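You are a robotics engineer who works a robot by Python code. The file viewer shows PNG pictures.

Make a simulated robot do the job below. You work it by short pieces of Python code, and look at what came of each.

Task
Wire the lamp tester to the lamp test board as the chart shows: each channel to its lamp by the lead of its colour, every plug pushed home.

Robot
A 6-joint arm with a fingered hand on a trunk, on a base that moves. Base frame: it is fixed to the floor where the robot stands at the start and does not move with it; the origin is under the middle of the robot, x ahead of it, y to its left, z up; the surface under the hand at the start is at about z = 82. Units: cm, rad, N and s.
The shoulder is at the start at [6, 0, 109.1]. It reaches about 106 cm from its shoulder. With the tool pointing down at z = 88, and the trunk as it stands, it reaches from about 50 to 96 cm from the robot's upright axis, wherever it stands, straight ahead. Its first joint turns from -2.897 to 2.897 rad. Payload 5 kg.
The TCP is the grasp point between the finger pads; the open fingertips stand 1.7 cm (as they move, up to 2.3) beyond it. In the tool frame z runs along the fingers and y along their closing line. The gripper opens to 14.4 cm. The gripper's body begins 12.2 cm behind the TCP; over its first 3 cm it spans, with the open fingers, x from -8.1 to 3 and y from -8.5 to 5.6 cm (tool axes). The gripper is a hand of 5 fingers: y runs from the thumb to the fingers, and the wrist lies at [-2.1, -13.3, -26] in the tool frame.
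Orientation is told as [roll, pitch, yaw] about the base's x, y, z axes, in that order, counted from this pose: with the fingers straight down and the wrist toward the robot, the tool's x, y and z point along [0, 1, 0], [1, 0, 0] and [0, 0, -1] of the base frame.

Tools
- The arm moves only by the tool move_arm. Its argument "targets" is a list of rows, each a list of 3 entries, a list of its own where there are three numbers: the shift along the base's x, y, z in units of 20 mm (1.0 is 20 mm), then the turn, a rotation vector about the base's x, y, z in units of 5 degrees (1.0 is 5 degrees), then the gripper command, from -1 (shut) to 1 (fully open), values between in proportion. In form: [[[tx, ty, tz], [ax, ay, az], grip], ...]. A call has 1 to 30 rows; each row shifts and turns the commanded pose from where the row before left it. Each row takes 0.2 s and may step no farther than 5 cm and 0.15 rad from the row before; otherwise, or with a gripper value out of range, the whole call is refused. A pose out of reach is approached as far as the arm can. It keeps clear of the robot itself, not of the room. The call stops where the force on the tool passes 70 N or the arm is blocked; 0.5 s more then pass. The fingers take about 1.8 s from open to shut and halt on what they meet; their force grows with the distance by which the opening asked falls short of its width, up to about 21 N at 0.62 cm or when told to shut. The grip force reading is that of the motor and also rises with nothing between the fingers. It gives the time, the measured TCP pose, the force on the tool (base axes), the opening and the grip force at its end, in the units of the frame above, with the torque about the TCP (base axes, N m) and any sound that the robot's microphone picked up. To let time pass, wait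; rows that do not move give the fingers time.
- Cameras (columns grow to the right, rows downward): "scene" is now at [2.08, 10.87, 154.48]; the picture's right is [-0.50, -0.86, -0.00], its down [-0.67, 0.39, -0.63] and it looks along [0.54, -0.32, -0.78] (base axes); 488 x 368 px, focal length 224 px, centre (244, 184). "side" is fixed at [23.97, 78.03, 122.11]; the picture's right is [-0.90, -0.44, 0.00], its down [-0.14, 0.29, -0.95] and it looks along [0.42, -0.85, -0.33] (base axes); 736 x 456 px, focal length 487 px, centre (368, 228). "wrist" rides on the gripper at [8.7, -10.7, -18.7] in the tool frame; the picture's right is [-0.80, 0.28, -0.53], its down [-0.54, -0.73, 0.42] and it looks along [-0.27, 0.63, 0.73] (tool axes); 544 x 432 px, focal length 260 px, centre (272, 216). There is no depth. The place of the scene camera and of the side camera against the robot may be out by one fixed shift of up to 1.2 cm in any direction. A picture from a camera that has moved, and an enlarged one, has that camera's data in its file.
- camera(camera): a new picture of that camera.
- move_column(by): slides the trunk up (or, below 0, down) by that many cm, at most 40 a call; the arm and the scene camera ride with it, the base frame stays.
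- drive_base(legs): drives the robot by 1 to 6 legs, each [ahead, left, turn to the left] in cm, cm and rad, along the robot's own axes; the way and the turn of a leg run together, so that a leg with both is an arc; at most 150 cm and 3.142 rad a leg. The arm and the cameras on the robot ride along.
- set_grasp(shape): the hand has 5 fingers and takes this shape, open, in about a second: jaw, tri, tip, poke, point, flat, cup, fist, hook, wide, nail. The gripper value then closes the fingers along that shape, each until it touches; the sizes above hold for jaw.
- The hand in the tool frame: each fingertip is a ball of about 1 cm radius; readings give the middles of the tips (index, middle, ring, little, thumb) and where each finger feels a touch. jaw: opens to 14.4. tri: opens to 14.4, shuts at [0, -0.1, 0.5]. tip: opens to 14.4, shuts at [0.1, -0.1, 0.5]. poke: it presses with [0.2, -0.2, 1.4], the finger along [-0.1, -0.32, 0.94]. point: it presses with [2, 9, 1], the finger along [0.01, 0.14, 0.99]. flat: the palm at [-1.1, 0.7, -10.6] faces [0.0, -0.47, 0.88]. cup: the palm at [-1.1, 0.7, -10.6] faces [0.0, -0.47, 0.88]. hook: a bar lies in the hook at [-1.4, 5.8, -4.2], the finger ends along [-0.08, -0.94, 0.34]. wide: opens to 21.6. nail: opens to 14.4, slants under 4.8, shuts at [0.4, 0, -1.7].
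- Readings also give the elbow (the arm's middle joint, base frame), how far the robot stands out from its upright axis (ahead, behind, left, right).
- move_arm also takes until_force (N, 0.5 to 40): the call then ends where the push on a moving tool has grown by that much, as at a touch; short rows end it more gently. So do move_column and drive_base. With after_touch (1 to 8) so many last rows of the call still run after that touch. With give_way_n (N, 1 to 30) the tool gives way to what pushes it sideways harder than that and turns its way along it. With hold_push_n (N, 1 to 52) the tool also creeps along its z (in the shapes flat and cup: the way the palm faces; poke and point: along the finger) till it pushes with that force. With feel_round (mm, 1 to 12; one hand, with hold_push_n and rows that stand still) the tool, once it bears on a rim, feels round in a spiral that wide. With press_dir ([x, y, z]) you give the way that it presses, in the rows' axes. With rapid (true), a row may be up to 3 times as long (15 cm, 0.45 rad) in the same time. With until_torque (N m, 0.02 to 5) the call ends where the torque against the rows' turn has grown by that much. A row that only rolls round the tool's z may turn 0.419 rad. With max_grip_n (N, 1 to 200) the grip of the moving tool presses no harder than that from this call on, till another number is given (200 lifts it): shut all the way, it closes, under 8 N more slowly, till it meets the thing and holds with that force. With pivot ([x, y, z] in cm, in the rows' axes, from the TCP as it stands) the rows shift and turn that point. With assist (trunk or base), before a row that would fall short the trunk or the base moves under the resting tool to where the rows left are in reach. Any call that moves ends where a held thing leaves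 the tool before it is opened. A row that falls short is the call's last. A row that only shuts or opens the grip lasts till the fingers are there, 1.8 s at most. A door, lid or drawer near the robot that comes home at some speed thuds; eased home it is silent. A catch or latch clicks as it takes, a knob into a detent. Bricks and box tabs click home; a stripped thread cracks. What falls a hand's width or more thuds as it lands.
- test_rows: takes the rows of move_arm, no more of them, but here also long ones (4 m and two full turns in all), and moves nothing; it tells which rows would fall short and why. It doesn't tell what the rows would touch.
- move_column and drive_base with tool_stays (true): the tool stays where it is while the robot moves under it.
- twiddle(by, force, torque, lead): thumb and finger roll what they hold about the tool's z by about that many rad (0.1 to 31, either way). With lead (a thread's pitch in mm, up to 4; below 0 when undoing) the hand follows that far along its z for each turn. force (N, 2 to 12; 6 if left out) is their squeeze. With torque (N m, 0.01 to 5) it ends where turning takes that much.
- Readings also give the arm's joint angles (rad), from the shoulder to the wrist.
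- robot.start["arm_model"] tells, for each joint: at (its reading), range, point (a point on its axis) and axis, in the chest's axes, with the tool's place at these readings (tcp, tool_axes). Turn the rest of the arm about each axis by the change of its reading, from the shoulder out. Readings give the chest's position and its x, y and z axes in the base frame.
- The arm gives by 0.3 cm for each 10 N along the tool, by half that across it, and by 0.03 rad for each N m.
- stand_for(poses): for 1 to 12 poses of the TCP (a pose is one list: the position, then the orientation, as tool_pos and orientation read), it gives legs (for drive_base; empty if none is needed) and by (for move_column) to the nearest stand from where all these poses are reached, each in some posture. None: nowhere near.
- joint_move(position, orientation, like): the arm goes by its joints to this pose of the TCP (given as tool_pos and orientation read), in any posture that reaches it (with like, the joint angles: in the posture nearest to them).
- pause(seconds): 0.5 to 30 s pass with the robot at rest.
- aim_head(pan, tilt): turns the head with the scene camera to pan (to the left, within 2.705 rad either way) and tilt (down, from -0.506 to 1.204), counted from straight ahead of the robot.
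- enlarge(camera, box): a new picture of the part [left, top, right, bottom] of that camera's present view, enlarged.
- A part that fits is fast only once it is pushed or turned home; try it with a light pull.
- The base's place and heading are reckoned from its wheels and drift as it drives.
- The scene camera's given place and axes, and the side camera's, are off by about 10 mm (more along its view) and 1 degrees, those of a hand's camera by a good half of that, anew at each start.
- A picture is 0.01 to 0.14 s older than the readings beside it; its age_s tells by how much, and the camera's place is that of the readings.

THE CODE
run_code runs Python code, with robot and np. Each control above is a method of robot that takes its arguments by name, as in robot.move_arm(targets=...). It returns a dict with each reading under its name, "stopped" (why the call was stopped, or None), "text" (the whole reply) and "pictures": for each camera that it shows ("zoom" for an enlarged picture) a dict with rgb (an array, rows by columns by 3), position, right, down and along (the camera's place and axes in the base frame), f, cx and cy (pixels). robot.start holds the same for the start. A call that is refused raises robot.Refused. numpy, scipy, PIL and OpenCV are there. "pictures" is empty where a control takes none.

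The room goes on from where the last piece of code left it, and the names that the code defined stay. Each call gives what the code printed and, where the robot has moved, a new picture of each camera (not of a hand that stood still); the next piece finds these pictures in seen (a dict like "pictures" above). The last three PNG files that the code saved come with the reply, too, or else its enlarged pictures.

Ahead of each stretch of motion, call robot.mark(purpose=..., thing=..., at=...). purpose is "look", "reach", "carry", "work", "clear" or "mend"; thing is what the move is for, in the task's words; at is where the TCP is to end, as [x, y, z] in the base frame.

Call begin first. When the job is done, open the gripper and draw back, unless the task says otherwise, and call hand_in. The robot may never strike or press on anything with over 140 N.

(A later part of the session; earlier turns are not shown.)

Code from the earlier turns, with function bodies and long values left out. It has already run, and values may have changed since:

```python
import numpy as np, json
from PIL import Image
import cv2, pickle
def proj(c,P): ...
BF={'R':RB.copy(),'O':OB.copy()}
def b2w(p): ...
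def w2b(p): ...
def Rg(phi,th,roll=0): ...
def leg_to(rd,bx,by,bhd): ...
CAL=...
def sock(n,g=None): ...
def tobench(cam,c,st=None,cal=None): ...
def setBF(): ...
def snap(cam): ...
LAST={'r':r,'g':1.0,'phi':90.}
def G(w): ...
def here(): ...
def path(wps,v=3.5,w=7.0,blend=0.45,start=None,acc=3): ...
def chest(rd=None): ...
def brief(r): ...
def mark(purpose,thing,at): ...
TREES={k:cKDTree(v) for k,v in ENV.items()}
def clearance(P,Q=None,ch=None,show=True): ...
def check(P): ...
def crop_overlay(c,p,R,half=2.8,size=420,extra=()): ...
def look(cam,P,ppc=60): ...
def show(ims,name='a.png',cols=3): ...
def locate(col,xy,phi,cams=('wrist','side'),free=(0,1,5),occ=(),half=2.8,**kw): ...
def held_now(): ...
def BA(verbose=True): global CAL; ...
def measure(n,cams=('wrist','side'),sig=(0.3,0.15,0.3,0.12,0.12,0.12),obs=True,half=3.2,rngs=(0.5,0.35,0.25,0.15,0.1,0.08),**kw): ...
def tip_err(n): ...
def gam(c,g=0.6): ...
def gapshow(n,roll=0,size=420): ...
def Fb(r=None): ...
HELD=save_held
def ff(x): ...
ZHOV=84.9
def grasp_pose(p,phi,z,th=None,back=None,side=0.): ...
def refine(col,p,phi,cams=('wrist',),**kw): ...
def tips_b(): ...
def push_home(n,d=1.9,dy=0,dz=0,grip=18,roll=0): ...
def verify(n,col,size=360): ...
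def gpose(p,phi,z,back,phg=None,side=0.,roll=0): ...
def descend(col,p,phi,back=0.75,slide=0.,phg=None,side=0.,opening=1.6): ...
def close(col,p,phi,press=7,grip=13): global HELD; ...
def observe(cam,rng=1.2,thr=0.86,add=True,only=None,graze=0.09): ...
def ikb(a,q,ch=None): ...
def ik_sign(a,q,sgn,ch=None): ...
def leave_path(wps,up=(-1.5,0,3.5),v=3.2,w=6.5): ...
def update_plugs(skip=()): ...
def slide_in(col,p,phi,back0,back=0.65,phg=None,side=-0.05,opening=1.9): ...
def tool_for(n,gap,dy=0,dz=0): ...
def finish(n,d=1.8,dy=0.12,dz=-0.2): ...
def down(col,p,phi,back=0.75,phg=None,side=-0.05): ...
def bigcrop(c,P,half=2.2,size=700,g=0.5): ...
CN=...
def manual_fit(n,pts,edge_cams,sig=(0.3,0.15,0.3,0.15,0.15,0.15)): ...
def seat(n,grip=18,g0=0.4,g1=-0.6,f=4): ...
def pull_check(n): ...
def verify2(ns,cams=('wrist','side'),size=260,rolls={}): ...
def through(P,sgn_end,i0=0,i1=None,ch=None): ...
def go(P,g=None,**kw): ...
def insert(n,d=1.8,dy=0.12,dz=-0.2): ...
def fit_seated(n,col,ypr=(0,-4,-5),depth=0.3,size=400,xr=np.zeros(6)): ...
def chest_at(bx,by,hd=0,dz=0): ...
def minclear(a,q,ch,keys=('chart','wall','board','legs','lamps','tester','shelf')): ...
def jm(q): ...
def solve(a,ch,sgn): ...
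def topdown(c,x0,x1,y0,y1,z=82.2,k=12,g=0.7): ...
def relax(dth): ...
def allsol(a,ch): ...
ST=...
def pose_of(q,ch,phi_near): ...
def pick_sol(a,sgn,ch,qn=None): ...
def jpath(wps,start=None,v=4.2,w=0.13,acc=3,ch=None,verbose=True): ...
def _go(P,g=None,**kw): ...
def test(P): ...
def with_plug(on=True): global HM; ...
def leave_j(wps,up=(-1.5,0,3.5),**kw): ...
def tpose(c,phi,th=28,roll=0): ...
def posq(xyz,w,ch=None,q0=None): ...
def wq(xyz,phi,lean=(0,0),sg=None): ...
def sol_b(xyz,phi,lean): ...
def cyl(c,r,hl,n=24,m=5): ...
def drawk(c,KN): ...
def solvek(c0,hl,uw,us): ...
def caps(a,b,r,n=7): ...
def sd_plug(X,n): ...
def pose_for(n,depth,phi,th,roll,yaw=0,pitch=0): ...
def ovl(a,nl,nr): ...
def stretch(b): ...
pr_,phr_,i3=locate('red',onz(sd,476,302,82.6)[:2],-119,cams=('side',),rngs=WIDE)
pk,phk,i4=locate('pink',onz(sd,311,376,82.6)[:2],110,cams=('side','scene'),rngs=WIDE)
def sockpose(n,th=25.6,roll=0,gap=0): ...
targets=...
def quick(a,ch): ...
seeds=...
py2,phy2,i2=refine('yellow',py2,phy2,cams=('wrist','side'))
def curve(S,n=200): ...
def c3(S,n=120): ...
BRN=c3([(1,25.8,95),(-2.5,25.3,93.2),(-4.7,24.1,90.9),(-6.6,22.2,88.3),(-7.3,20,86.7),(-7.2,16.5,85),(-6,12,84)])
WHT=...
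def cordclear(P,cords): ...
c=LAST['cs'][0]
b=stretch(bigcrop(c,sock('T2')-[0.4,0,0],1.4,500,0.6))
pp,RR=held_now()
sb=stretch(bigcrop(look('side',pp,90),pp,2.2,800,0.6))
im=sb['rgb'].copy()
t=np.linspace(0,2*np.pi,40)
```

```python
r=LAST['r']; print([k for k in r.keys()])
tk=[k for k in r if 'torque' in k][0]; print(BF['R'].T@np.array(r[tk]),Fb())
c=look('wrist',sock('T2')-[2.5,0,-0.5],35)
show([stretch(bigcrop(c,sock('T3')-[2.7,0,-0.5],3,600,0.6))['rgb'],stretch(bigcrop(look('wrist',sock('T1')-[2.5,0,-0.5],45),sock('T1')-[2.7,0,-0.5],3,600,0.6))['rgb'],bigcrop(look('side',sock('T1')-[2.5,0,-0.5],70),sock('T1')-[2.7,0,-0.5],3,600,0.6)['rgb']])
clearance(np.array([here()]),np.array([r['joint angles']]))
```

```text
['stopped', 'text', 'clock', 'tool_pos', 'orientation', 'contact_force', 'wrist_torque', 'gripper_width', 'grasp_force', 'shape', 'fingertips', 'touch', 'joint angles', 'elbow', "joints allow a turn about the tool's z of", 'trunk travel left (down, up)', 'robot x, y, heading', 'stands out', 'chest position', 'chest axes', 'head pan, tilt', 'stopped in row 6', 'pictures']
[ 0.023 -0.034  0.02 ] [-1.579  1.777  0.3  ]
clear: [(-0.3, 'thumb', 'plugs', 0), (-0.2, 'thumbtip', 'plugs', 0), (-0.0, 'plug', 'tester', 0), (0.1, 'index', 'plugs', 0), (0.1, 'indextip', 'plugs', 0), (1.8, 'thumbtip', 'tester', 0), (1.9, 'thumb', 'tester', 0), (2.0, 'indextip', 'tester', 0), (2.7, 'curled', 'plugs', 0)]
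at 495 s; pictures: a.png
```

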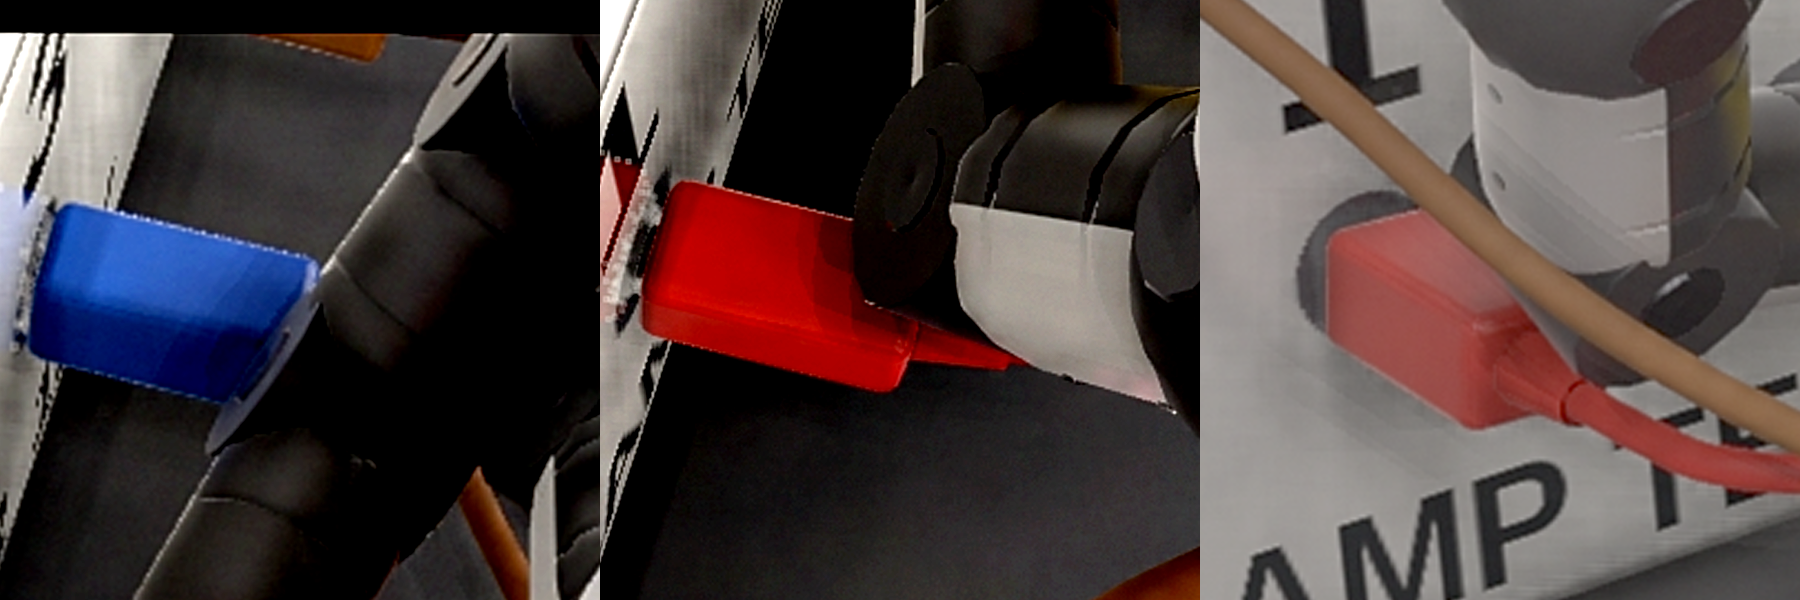

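```python
tipl=HELD['pc']+HELD['Rc'][:,0]*2.35
def at_tip(n,gap,phi,th,roll,dy=0,dz=0):
    tipl=HELD['pc']+HELD['Rc'][:,0]*2.35
    return np.r_[sock(n)+[-gap,dy,dz]-Rg(phi,th,roll)@tipl,phi,th,roll]
A=at_tip('T2',0.15,-1,25.6,3.5,0.03,0.0); print(here(),A)
for gp in(0,-0.5,-1): 
    a=at_tip('T2',gp,-1,25.6,3.5); clearance(np.array([a]),np.array([LAST['r']['joint angles']]))
P=np.vstack([path([A],v=0.4,w=1.6,acc=2),[at_tip('T2',g_,-1,25.6,3.5,0.03,0) for g_ in np.linspace(0.15,-0.75,7)[1:]]])
mark('work','yellow lead plug into channel 2',P[-1])
r=go(P,until_force=6,max_grip_n=18); print('tip by arm',tip_err('T2'),r['fingertips'][0],r['fingertips'][4],r.get('touch'),BF['R'].T@np.array(r['wrist_torque']))
pp,RR=held_now(); cs_=[look(k,pp+[1,0,0],70) for k in('wrist','side')]
show([crop_overlay(gam(c),pp,RR,2.6,500,extra=[sock('T2')]) for c in cs_]+[stretch(bigcrop(cs_[0],sock('T2')-[0.4,0,0],1.4,500,0.6))['rgb']])
```

```text
[-2.454 15.475 85.28  -3.499 28.591  3.094] [-2.617 15.281 85.397 -1.    25.6    3.5  ]
clear: [(-0.1, 'plug', 'tester', 0), (-0.0, 'index', 'plugs', 0), (-0.0, 'indextip', 'plugs', 0), (0.0, 'thumb', 'plugs', 0), (0.1, 'thumbtip', 'plugs', 0), (1.8, 'thumbtip', 'tester', 0), (1.9, 'indextip', 'tester', 0), (1.9, 'thumb', 'tester', 0), (2.4, 'index', 'tester', 0)]
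clear: [(-0.3, 'index', 'plugs', 0), (-0.3, 'indextip', 'plugs', 0), (-0.1, 'plug', 'tester', 0), (-0.1, 'thumb', 'plugs', 0), (-0.1, 'thumbtip', 'plugs', 0), (1.3, 'thumbtip', 'tester', 0), (1.4, 'indextip', 'tester', 0), (1.4, 'thumb', 'tester', 0), (1.9, 'index', 'tester', 0)]
clear: [(-0.5, 'plug', 'tester', 0), (-0.3, 'index', 'plugs', 0), (-0.3, 'indextip', 'plugs', 0), (-0.1, 'thumb', 'plugs', 0), (-0.1, 'thumbtip', 'plugs', 0), (0.8, 'thumbtip', 'tester', 0), (0.9, 'indextip', 'tester', 0), (0.9, 'thumb', 'tester', 0), (1.4, 'index', 'tester', 0)]
t 496.9 stopped: stopped in row 10: the force on the tool changed by as much as was asked; the commanded pose now lies on the row's line, as far along as the tool got | pose [-2.082 15.32  85.49  -1.379 25.898  3.094] | F [-2.449  2.743  0.9  ] w 0.53 gf 17.6 | q [-0.799, 1.087, 0.0, 0.901, -1.222, 1.716, 2.243]
tip by arm [0.383 0.059 0.103] [0.61, 1.27, -1.56] [0.27, -1.65, -1.85] [[0.27, 0.45, -1.06], None, None, None, [0.14, -0.78, -1.18]] [-0.124  0.02  -0.07 ]
at 497 s; pictures: scene, wrist, side, a.png
```

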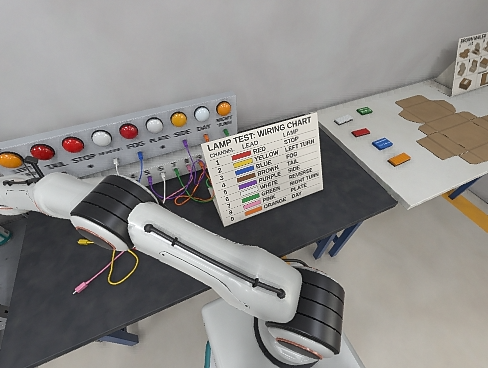

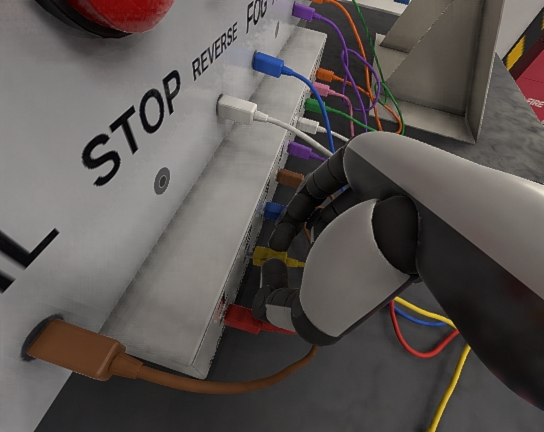

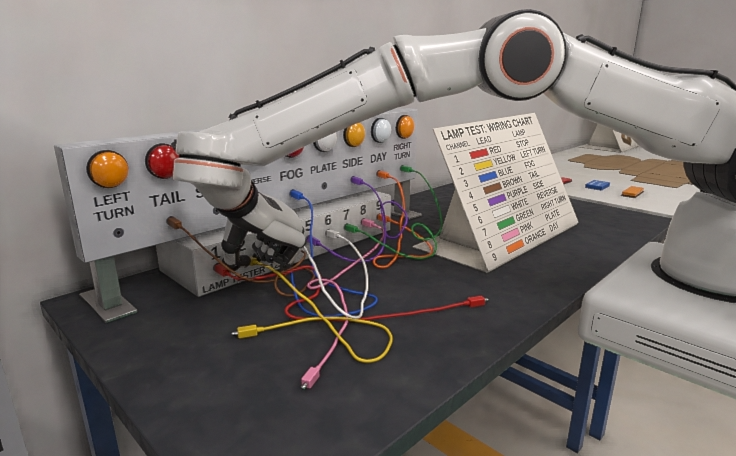

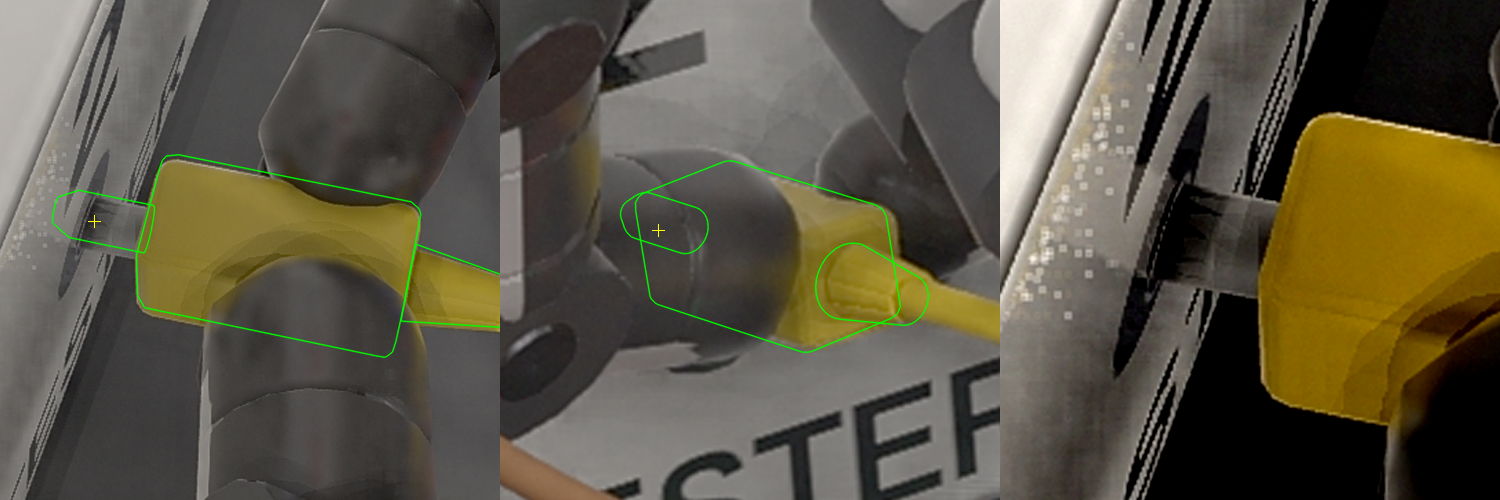

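```python
measure('T2',half=2.4,obs=False,sig=(0.3,0.15,0.3,0.15,0.2,0.12))
pp,RR=held_now()
sb=stretch(bigcrop(look('side',pp,90),pp,2.2,800,0.6))
im=sb['rgb'].copy()
for k,v in CN.items():
    u=proj(sb,RR@np.array(v)+pp); cv2.circle(im,(int(u[0]),int(u[1])),3,(0,255,0),1); cv2.putText(im,k,(int(u[0])+4,int(u[1])-4),0,0.45,(0,255,0),1)
Image.fromarray(im).save('b.png'); print(tips_b(),pp)
```

```text
fit yellow n [59, 21] inl 0.8 moved [-0.027  0.058  0.005 -0.026  0.034  0.008]
tip - socket [0.344 0.13  0.027] yaw,pitch(down),roll [ 4.637  6.133 -3.585] pc [ 0.596 -0.281 -1.017]
[[-2.247 13.965 87.089]
 [-2.609 16.884 87.359]] [-1.985 15.535 86.679]
at 497 s; pictures: a.png, b.png
```

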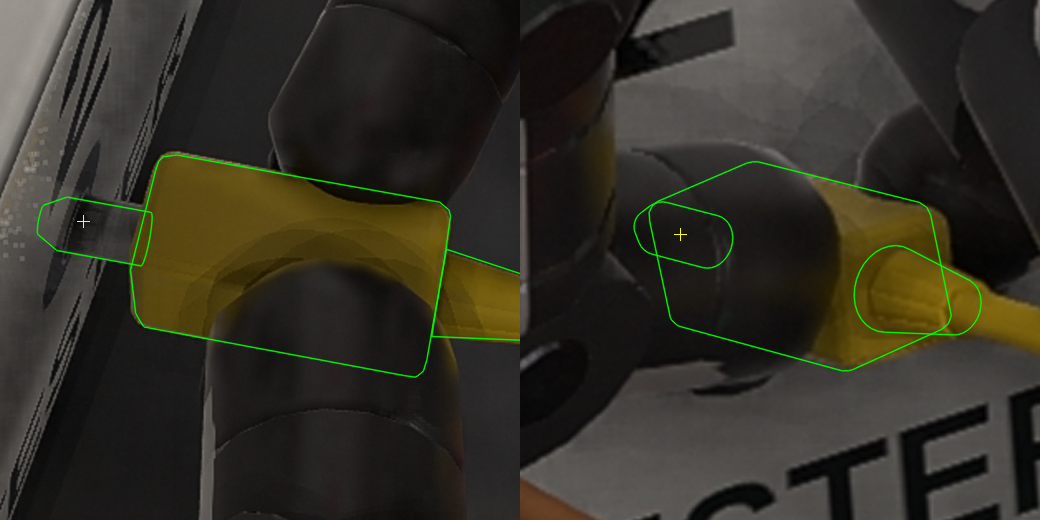

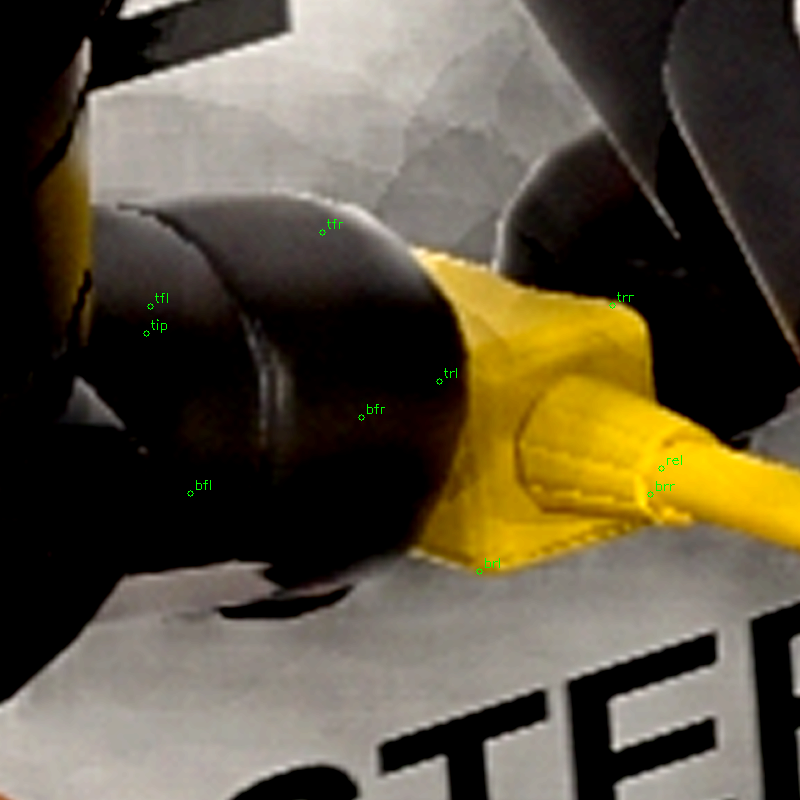

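```python
s=finish('T2',1.7,0.28,-0.15); print(s); r=LAST['r']; print(BF['R'].T@np.array(r['wrist_torque'])); show(gapshow('T2',size=500))
```

```text
t 498.7 stopped: None | pose [-1.238 15.754 85.43  -1.722 25.726  3.151] | F [-20.381  -1.125   3.9  ] w 0.57 gf 17.7 | q [-0.789, 1.14, 0.0, 0.81, -1.232, 1.752, 2.196]
['heard: snap'] [0.65, 1.3, -1.5] [0.06, -1.48, -1.78] [[0.25, 0.62, -0.96], None, None, None, [-0.17, -0.68, -1.2]]
t 499.6 stopped: None | pose [-1.326 15.522 85.4   -1.321 25.898  3.266] | F [0.703 3.427 1.5  ] w 0.52 gf 17.8 | q [-0.794, 1.117, 0.0, 0.852, -1.229, 1.728, 2.22]
t 500.0 stopped: None | pose [-1.49  15.507 85.44  -1.207 25.84   3.094] | F [6.127 2.472 0.7  ] w 0.51 gf 17.8 | q [-0.794, 1.112, 0.0, 0.859, -1.227, 1.724, 2.222]
pull [6.127 2.472 0.7  ] [] [0.54, 1.27, -1.46] [0.23, -1.64, -1.88]
True
[-0.1    0.103  0.   ]
at 500 s; pictures: scene, wrist, side, a.png
```

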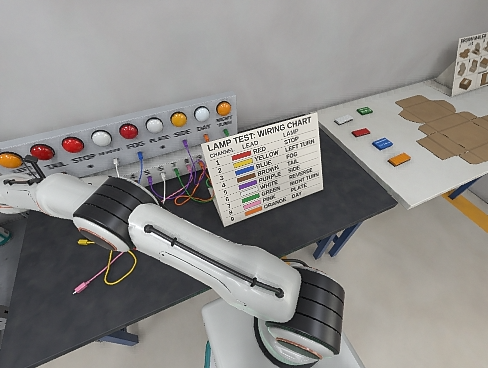

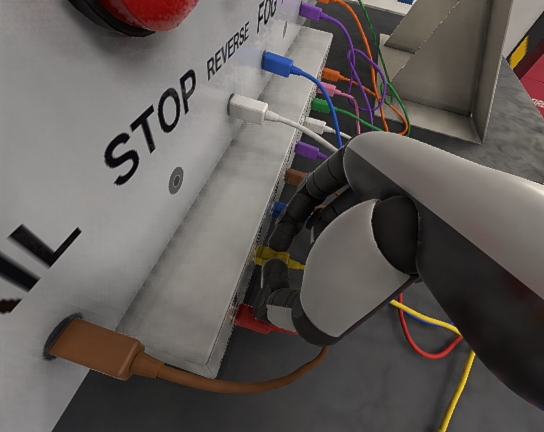

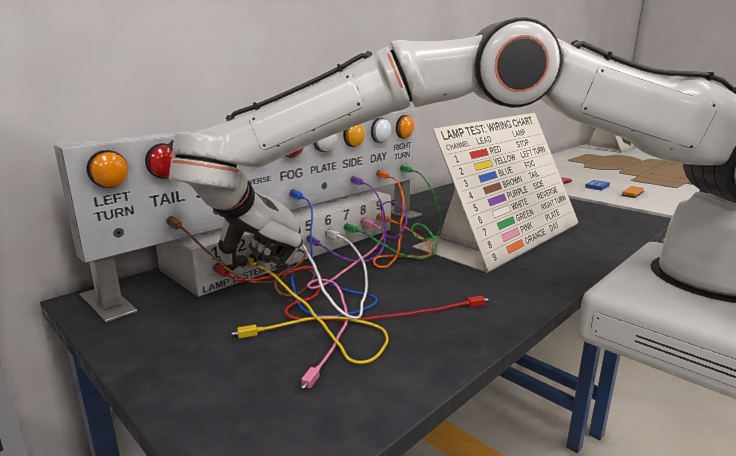

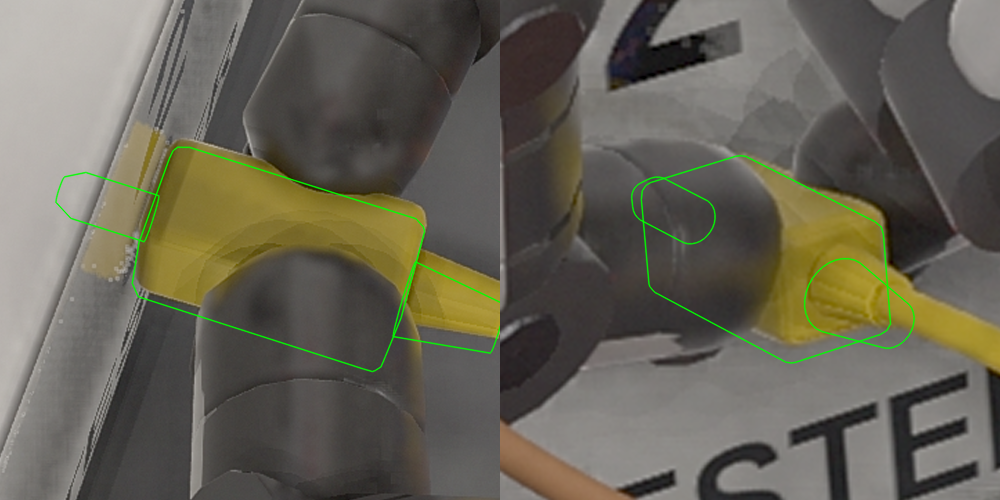

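```python
py2,phy2,ims=locate('yellow',py2,phy2,cams=('side','scene')); show(ims)
with_plug(False); ROLL=0; TH=26
hov=gpose(py2,phy2,ZHOV+0.2,0.9); res=[]
for up in[(-0.8,1.5,3),(-1.2,2,3.5),(-0.5,2,3.5),(-1,2.5,4)]:
  for W2 in[(-8,19.5,91.5,15,26,1),(-9,19,91,15,26,1),(-8,19,92.5,15,26,1)]:
    P=leave_path([W2,hov+[0,0,2.5,0,0,0],hov],up=up,v=1,w=3); c=cordclear(P,{'b':BRN,'w':WHT}); res.append((min(c['b'][0],c['w'][0]),up,W2,c))
res.sort(key=lambda x:-x[0])
for x in res[:5]: print(x)
```

```text
fit yellow n [93, 87] inl 0.76 moved [ 1.028 -0.061  0.229]
  -> [-16.726  25.46   82.6  ] 64.9
(0.43, (-0.8, 1.5, 3), (-8, 19.5, 91.5, 15, 26, 1), {'b': (0.74, 'thumb', 9), 'w': (0.43, 'index', 3)})
(0.43, (-0.8, 1.5, 3), (-9, 19, 91, 15, 26, 1), {'b': (0.78, 'thumb', 9), 'w': (0.43, 'index', 3)})
(0.43, (-0.8, 1.5, 3), (-8, 19, 92.5, 15, 26, 1), {'b': (0.95, 'thumb', 9), 'w': (0.43, 'index', 3)})
(0.43, (-1.2, 2, 3.5), (-8, 19.5, 91.5, 15, 26, 1), {'b': (0.64, 'thumb', 9), 'w': (0.43, 'index', 3)})
(0.43, (-1.2, 2, 3.5), (-9, 19, 91, 15, 26, 1), {'b': (0.68, 'thumb', 9), 'w': (0.43, 'index', 3)})
at 500 s; pictures: a.png
```

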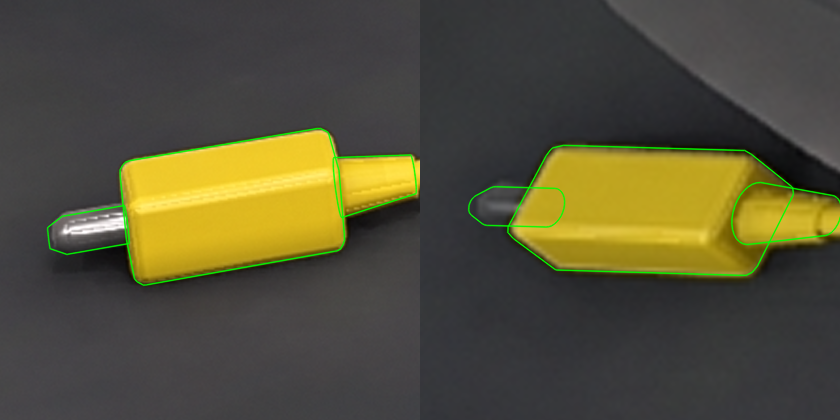

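```python
P=leave_path([(-8,19,92.5,15,26,1),hov+[0,0,2.5,0,0,0],hov],up=(-0.8,1.5,3),v=2.8,w=6.5)
Q=check(P); print(cordclear(P,{'b':BRN,'w':WHT}))
if test(P):
    mark('reach','yellow lead plug',hov); r=go(P,G(1.9))
    py2,phy2,ims=refine('yellow',py2,phy2,cams=('wrist','side')); show(ims)
```

```text
rows 18 ik err 0.01 min|q6| 0.66 max dq 0.16 q end [-0.948  0.627  0.     1.836 -1.56   0.66   2.569]
clear: [(-0.2, 'index', 'plugs', 0), (-0.2, 'indextip', 'plugs', 0), (-0.2, 'thumb', 'plugs', 0), (-0.1, 'thumbtip', 'plugs', 1), (0.6, 'thumbtip', 'tester', 2), (0.7, 'indextip', 'tester', 2), (0.8, 'thumb', 'tester', 3), (1.2, 'index', 'tester', 2), (1.5, 'camera', 'lamps', 2)]
{'b': (0.96, 'thumb', 6), 'w': (0.43, 'index', 3)}
test: every row is in reach
t 505.8 stopped: None | pose [-17.384  25.012  83.26   65.027  25.84    0.229] | F [-0.161  0.156 -0.3  ] w 1.96 gf 0.0 | q [-0.951, 0.627, 0.0, 1.84, -1.552, 0.656, 2.566]
fit yellow n [69, 73] inl 0.81 moved [ 0.059 -0.041 -0.036]
  -> [-16.664  25.497  82.6  ] 62.8
at 506 s; pictures: scene, wrist, side, a.png
```

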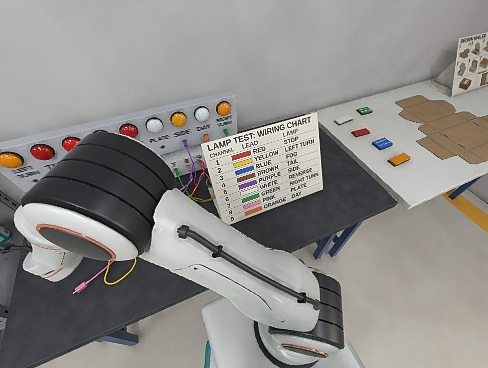

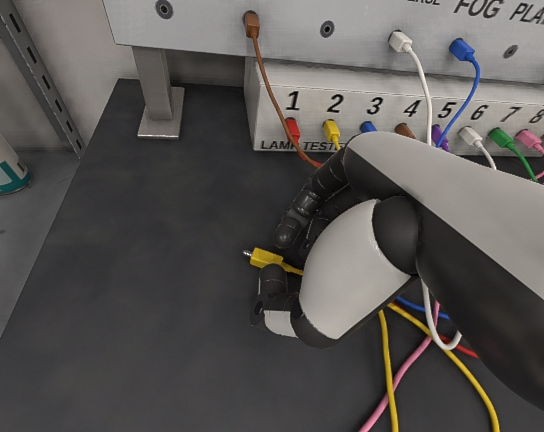

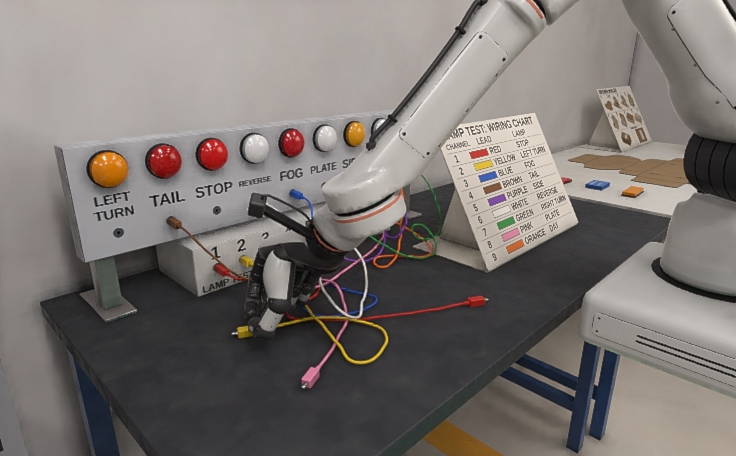

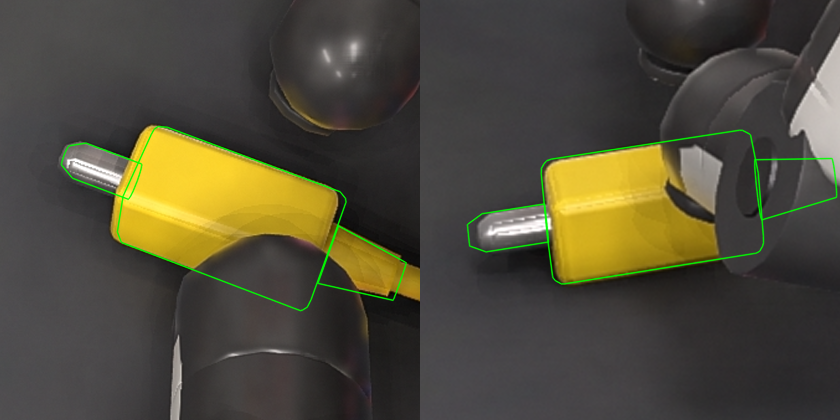

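```python
py2,phy2,ims=refine('yellow',py2,phy2,cams=('wrist',))
TH=26.5
if down('yellow',py2,phy2,back=0.75): print(close('yellow',py2,phy2))
```

```text
fit yellow n [73] inl 0.9 moved [ 0.122 -0.019  0.018]
  -> [-16.591  25.596  82.6  ] 63.9
t 507.2 stopped: None | pose [-16.65   25.429  81.8    63.652  26.184  -0.   ] | F [ 0.395  0.987 -0.4  ] w 1.96 gf 0.0 | q [-0.951, 0.672, 0.0, 1.808, -1.58, 0.675, 2.609]
tips z [83.421 83.382] behind centre [0.601 0.039] touch None
t 508.8 stopped: None | pose [-16.721  25.479  81.46   63.595  26.356  -0.   ] | F [-1.984  1.422  5.9  ] w 1.04 gf 12.8 | q [-0.953, 0.682, 0.0, 1.806, -1.59, 0.672, 2.623]
tips z [83.089 83.403] [0.52, 1.39, -1.56] [0.46, -1.81, -1.94] touch [[0.37, 0.6, -1.62], None, None, None, [0.03, -1.4, -1.29]]
fit yellow n [68] inl 0.86 moved [0.03  0.236 0.113 0.032]
pc [ 0.686 -0.173 -0.954] ypr in hand [ 2.132 -0.249  6.464] grip behind centre 0.53
True
at 509 s; pictures: scene, wrist, side, a.png
```

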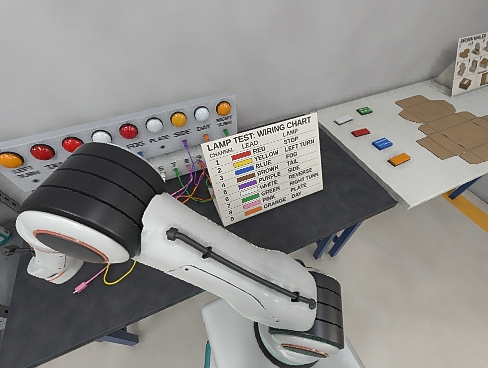

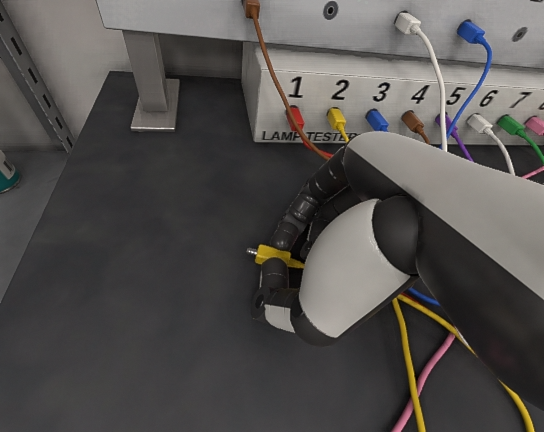

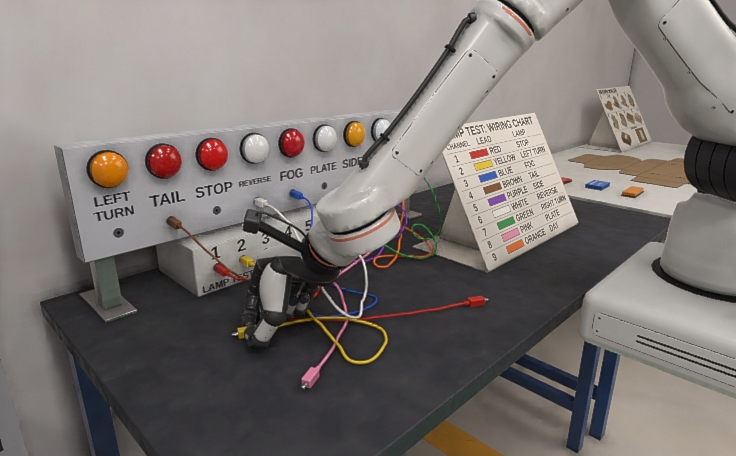

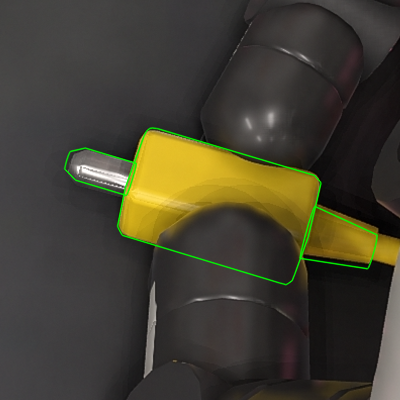

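```python
print('start stand in bench',w2b([0,0,0]),CAL['stand'],LAST['r']['stands out'],LAST['r']['robot x, y, heading'])
pr_,phr_,i1=locate('red',pr_,244,cams=('side','scene')); pk,phk,i2=locate('pink',pk,phk,cams=('side','scene')); show(i1+i2,cols=4)
with_plug(True); ROLL=0
targets.update({'L1':tool_for('L1',-1.5),'red':gpose(pr_,phr_,83.42,0.75),'pink':gpose(pk,phk,83.42,0.75)})
res=[]
for bx in(-72,-74,-76,-78,-80):
    for by in(-2,0,2,4,6,8):
        ch=chest_at(bx,by,0,0); m={}
        for k,s in seeds.items():
            q,e=ikb(targets[k],np.array(s,float),ch); m[k]=round(jm(q),2) if e<0.3 else -1
        res.append((min(m.values()),bx,by,m))
res.sort(key=lambda x:-x[0])
for x in res[:10]: print(x)
```

```text
start stand in bench [-72.297 -24.021   0.   ] [array([76.617, -0.208, -0.001, -0.327]), array([76.141, -1.025,  0.002, -0.335]), array([76.172, -1.323, -0.   , -0.338])] [61.4, 31.9, 55.8, 31.9] [0.46, -0.8, -0.334]
fit red n [79, 3] inl 0.94 moved [0.001 0.004 0.005]
  -> [-35.743  -7.289  82.6  ] 244.3
fit pink n [68, 109] inl 0.59 moved [-0.007  0.005  0.005]
  -> [-32.265  25.748  82.6  ] 114.2
(0.12, -80, 6, {'L1': 0.17, 'L3': 0.95, 'L6': 0.99, 'red': 0.12, 'pink': 0.15})
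(0.1, -78, 4, {'L1': 0.33, 'L3': 0.9, 'L6': 0.92, 'red': 0.12, 'pink': 0.1})
(0.1, -80, 8, {'L1': 0.46, 'L3': 0.94, 'L6': 1.0, 'red': 0.1, 'pink': 0.15})
(0.09, -78, 6, {'L1': 0.55, 'L3': 0.89, 'L6': 0.94, 'red': 0.1, 'pink': 0.09})
(0.07, -78, 8, {'L1': 0.68, 'L3': 0.89, 'L6': 0.95, 'red': 0.07, 'pink': 0.09})
(0.05, -76, 2, {'L1': 0.44, 'L3': 0.86, 'L6': 0.87, 'red': 0.13, 'pink': 0.05})
(0.04, -76, 4, {'L1': 0.61, 'L3': 0.85, 'L6': 0.88, 'red': 0.1, 'pink': 0.04})
(0.04, -76, 6, {'L1': 0.73, 'L3': 0.85, 'L6': 0.89, 'red': 0.07, 'pink': 0.04})
(0.04, -76, 8, {'L1': 0.83, 'L3': 0.84, 'L6': 0.91, 'red': 0.05, 'pink': 0.04})
(0.02, -74, -2, {'L1': 0.17, 'L3': 0.84, 'L6': 0.81, 'red': 0.17, 'pink': 0.02})
at 509 s; pictures: a.png
```

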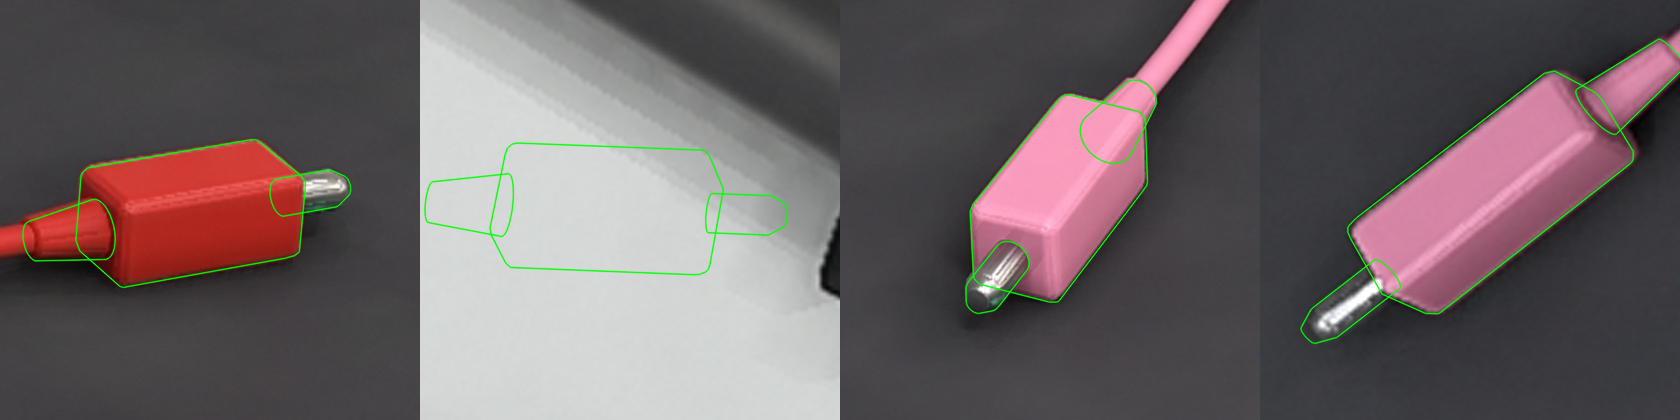

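```python
h=here(); W=np.r_[-13,28,91,18,26,0]
P=path([h+[0.3,0.5,3.5,0,0,0],W],v=2.4,w=6); Q=check(P); print(cordclear(P,{'b':BRN,'w':WHT}))
for t in np.linspace(0,1,5):
    ch=chest_at(-71.7-6.3*t,-24.5+30*t); q,e=ikb(W,Q[-1],ch); print(q.round(2),round(e,2),round(jm(q),2),minclear(W,q,ch))
if test(P):
    mark('carry','yellow lead plug to LEFT TURN',W); r=go(P,-1,max_grip_n=16)
    mark('look','floor behind the base',W); r=robot.aim_head(pan=2.5,tilt=1.0); LAST['r']=r
    c=tobench('scene',snap('scene')); Image.fromarray(topdown(c,-160,-50,-70,70,z=0,k=5)).save('a.png')
```

```text
rows 11 ik err 0.01 min|q6| 0.67 max dq 0.14 q end [-1.036  0.958  0.     1.021 -1.277  1.693  2.164]
clear: [(-0.2, 'plug', 'table', 0), (0.0, 'thumbtip', 'table', 0), (0.1, 'indextip', 'table', 0), (0.6, 'thumb', 'table', 0), (1.1, 'index', 'table', 0), (2.0, 'curled', 'table', 0)]
{'b': (3.11, 'index', 1), 'w': (3.6, 'palm', 0)}
[-1.05  0.95  0.    1.03 -1.28  1.69  2.17] 0.0 0.83 (10.4, 'wrist', 'shelf')
[-0.97  0.78  0.    1.33 -1.25  1.51  2.29] 0.0 0.71 (10.4, 'wrist', 'shelf')
[-0.87  0.65  0.    1.56 -1.25  1.35  2.37] 0.0 0.64 (10.4, 'wrist', 'shelf')
[-0.76  0.55  0.    1.74 -1.27  1.22  2.42] 0.01 0.59 (10.5, 'wrist', 'shelf')
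[-0.64  0.46  0.    1.87 -1.31  1.09  2.45] 0.0 0.56 (10.4, 'wrist', 'shelf')
test: every row is in reach
t 511.8 stopped: None | pose [-13.032  27.952  90.74   17.93   25.783   0.172] | F [ 0.671 -0.4   -0.2  ] w 0.64 gf 7.8 | q [-1.035, 0.96, 0.0, 1.021, -1.271, 1.689, 2.162]
at 515 s; pictures: scene, wrist, side, a.png
```

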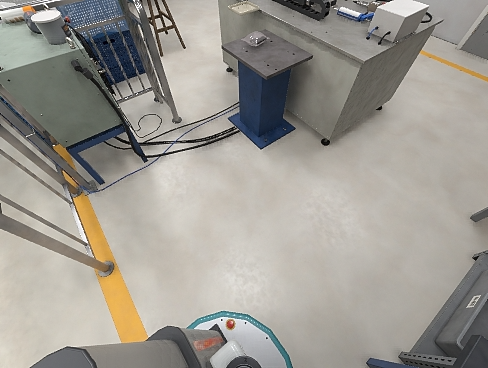

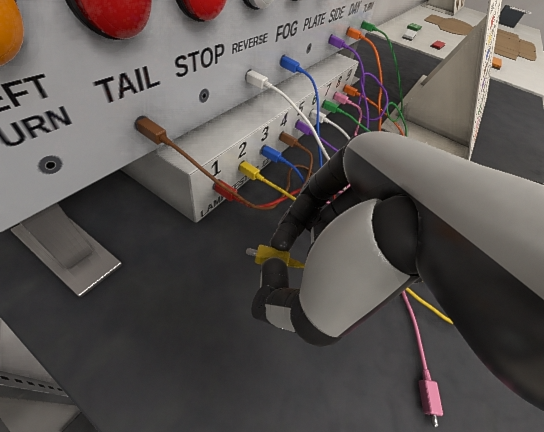

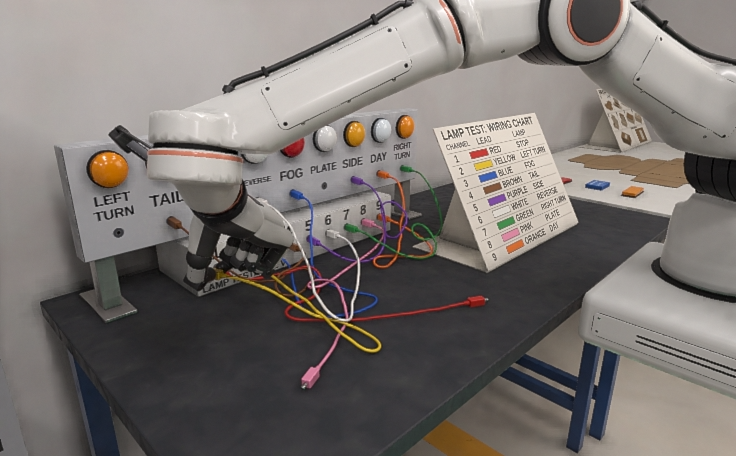

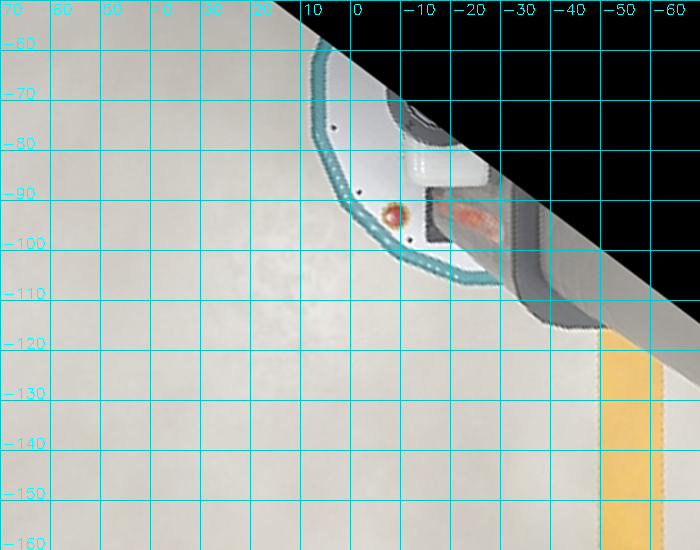

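```python
leg=leg_to(LAST['r'],-78.7,6,0); print(leg)
mark('carry','yellow lead plug to LEFT TURN',here())
r=robot.drive_base(legs=[[leg[0],leg[1],0]],tool_stays=True); LAST['r']=r; brief(r); print(r['robot x, y, heading'])
r=robot.aim_head(pan=-0.15,tilt=0.9); LAST['r']=r
CAL['stand'].append(CAL['stand'][ST].copy()); ST+=1; setBF()
o1=observe('scene',rng=2.2); o2=observe('wrist',rng=2.2)
print(here(),chest())
```

```text
[-7.038761046589562, 30.637582177501624, -0.004140788900184711]
t 521.6 stopped: None | pose [-12.944  27.793  90.79   18.045  25.669   0.057] | F [-1.132 -0.398  0.8  ] w 0.7 gf 7.2 | q [-0.607, 0.482, 0.0, 1.845, -1.306, 1.073, 2.426]
[3.85, 30.87, -0.332]
scene sees []
wrist sees ['L1', 'L3', 'L6']
[-12.941  27.783  90.79   18.045  25.669   0.057] (array([-78.389,   6.115, 109.11 ]), array([[ 1.   , -0.006,  0.001],
       [ 0.006,  1.   ,  0.001],
       [-0.001, -0.001,  1.   ]]))
at 524 s; pictures: scene, wrist, side, 1622_zoom.png, 1623_zoom.png, 1624_zoom.png
```

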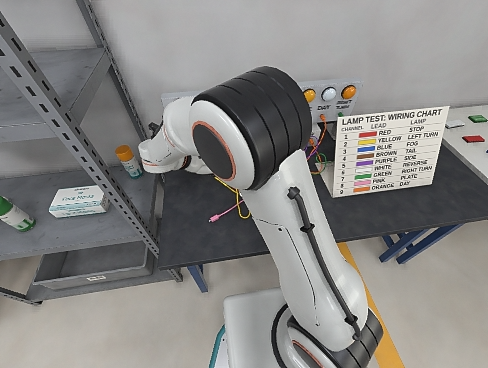

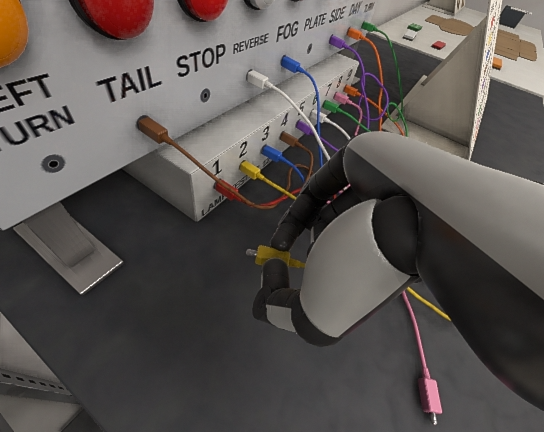

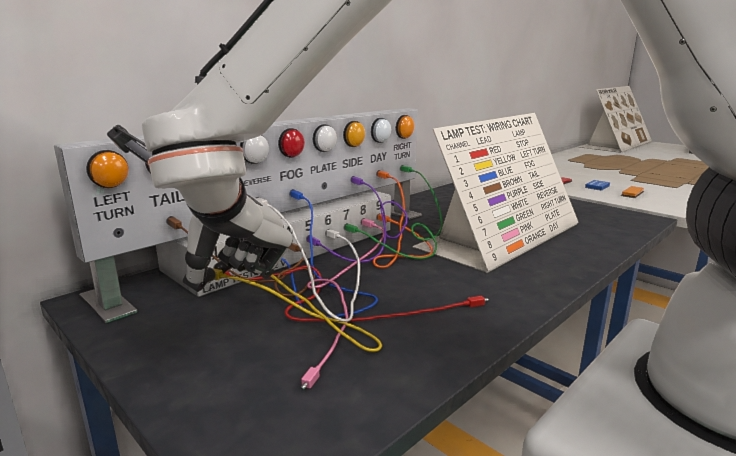

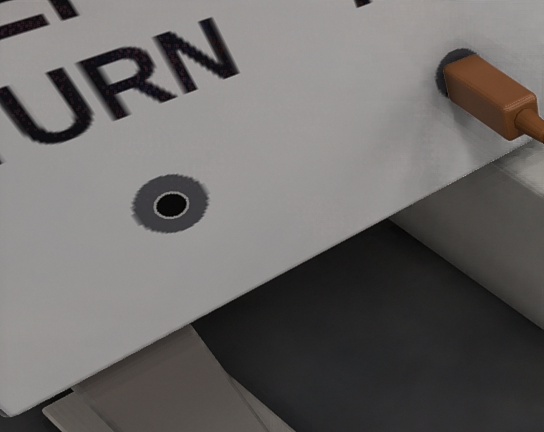

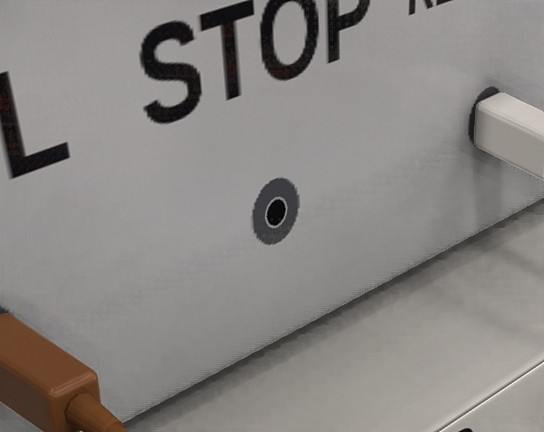

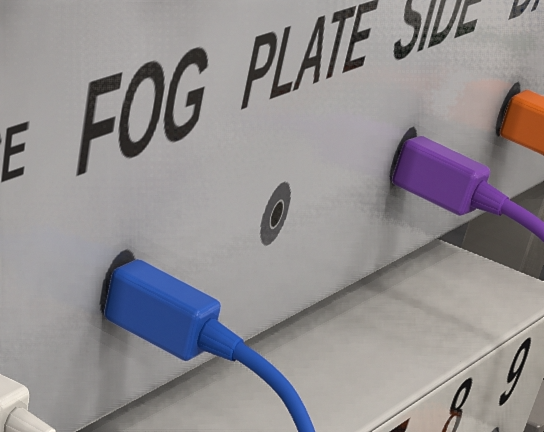

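```python
BA(); print(here(),chest()[0])
with_plug(True); ROLL=0
e=tool_for('L1',1.2,0,0.35); print(e)
h=here(); P=path([e+[-4,-1.5,0.6,4,0,0],e],v=2.4,w=5); Q=check(P); print(cordclear(P,{'b':BRN,'w':WHT})); test(P)
a=tool_for('L1',-1.6,0.2,0); q,er=ikb(a,Q[-1]); print(q,er); clearance(np.array([a]),np.array([q])); print(minclear(a,q,chest(),keys=('shelf',)))
test(np.vstack([P,a]))
print(TREES['shelf'].data.min(0),TREES['shelf'].data.max(0))
show([snap('side')['rgb']])
```

```text
wrist [-0.17   0.739 -0.432  0.006  0.007 -0.007]
scene [-0.647  0.717  1.237  0.016  0.001  0.014]
side [-0.655  0.243 -0.606 -0.001 -0.008  0.001]
geo [ 5.198  8.597  5.002 -0.002  8.704 86.4  ]
stand [[76.618 -0.206 -0.001 -0.327]
 [76.142 -1.025  0.002 -0.335]
 [76.173 -1.322 -0.    -0.338]
 [76.346 -1.804  0.    -0.338]]
('wrist', 4, 0.05, [0.003, -0.0, 0.006, 0.001, -0.001, 0.0])
('wrist', 3, 0.02, [0.0, 0.0, -0.006, -0.001, 0.0, 0.0])
[-13.256  28.184  90.79   18.026  25.669   0.057] [-78.711   6.537 109.11 ]
[ 1.253 34.219 94.295 -2.132 26.251  0.   ]
rows 9 ik err 0.01 min|q6| 1.08 max dq 0.19 q end [-0.591  1.075  0.     0.731 -1.322  1.775  1.944]
clear: [(-1.1, 'wrist', 'shelf', 9), (0.2, 'forearm', 'shelf', 9), (0.7, 'flange', 'shelf', 9), (1.2, 'plug', 'board', 9), (3.1, 'index', 'plugs', 9), (3.1, 'thumbtip', 'board', 9), (3.2, 'indextip', 'board', 9), (3.2, 'thumb', 'board', 9), (3.3, 'indextip', 'plugs', 9)]
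{'b': (3.14, 'index', 9), 'w': (12.83, 'index', 0)}
test: every row is in reach
[-0.572  1.281  0.     0.361 -1.388  1.92   1.748] 0.005492733774091206
clear: [(-1.2, 'wrist', 'shelf', 0), (-0.4, 'plug', 'board', 0), (0.1, 'forearm', 'shelf', 0), (0.3, 'thumbtip', 'board', 0), (0.4, 'indextip', 'board', 0), (0.4, 'thumb', 'board', 0), (0.6, 'flange', 'shelf', 0), (0.9, 'index', 'board', 0), (0.9, 'palm', 'lamps', 0)]
(-1.2, 'wrist', 'shelf')
test: every row is in reach
[-28.   52.5  60. ] [ 19.  56. 180.]
at 524 s; pictures: scene, wrist, side, a.png
```

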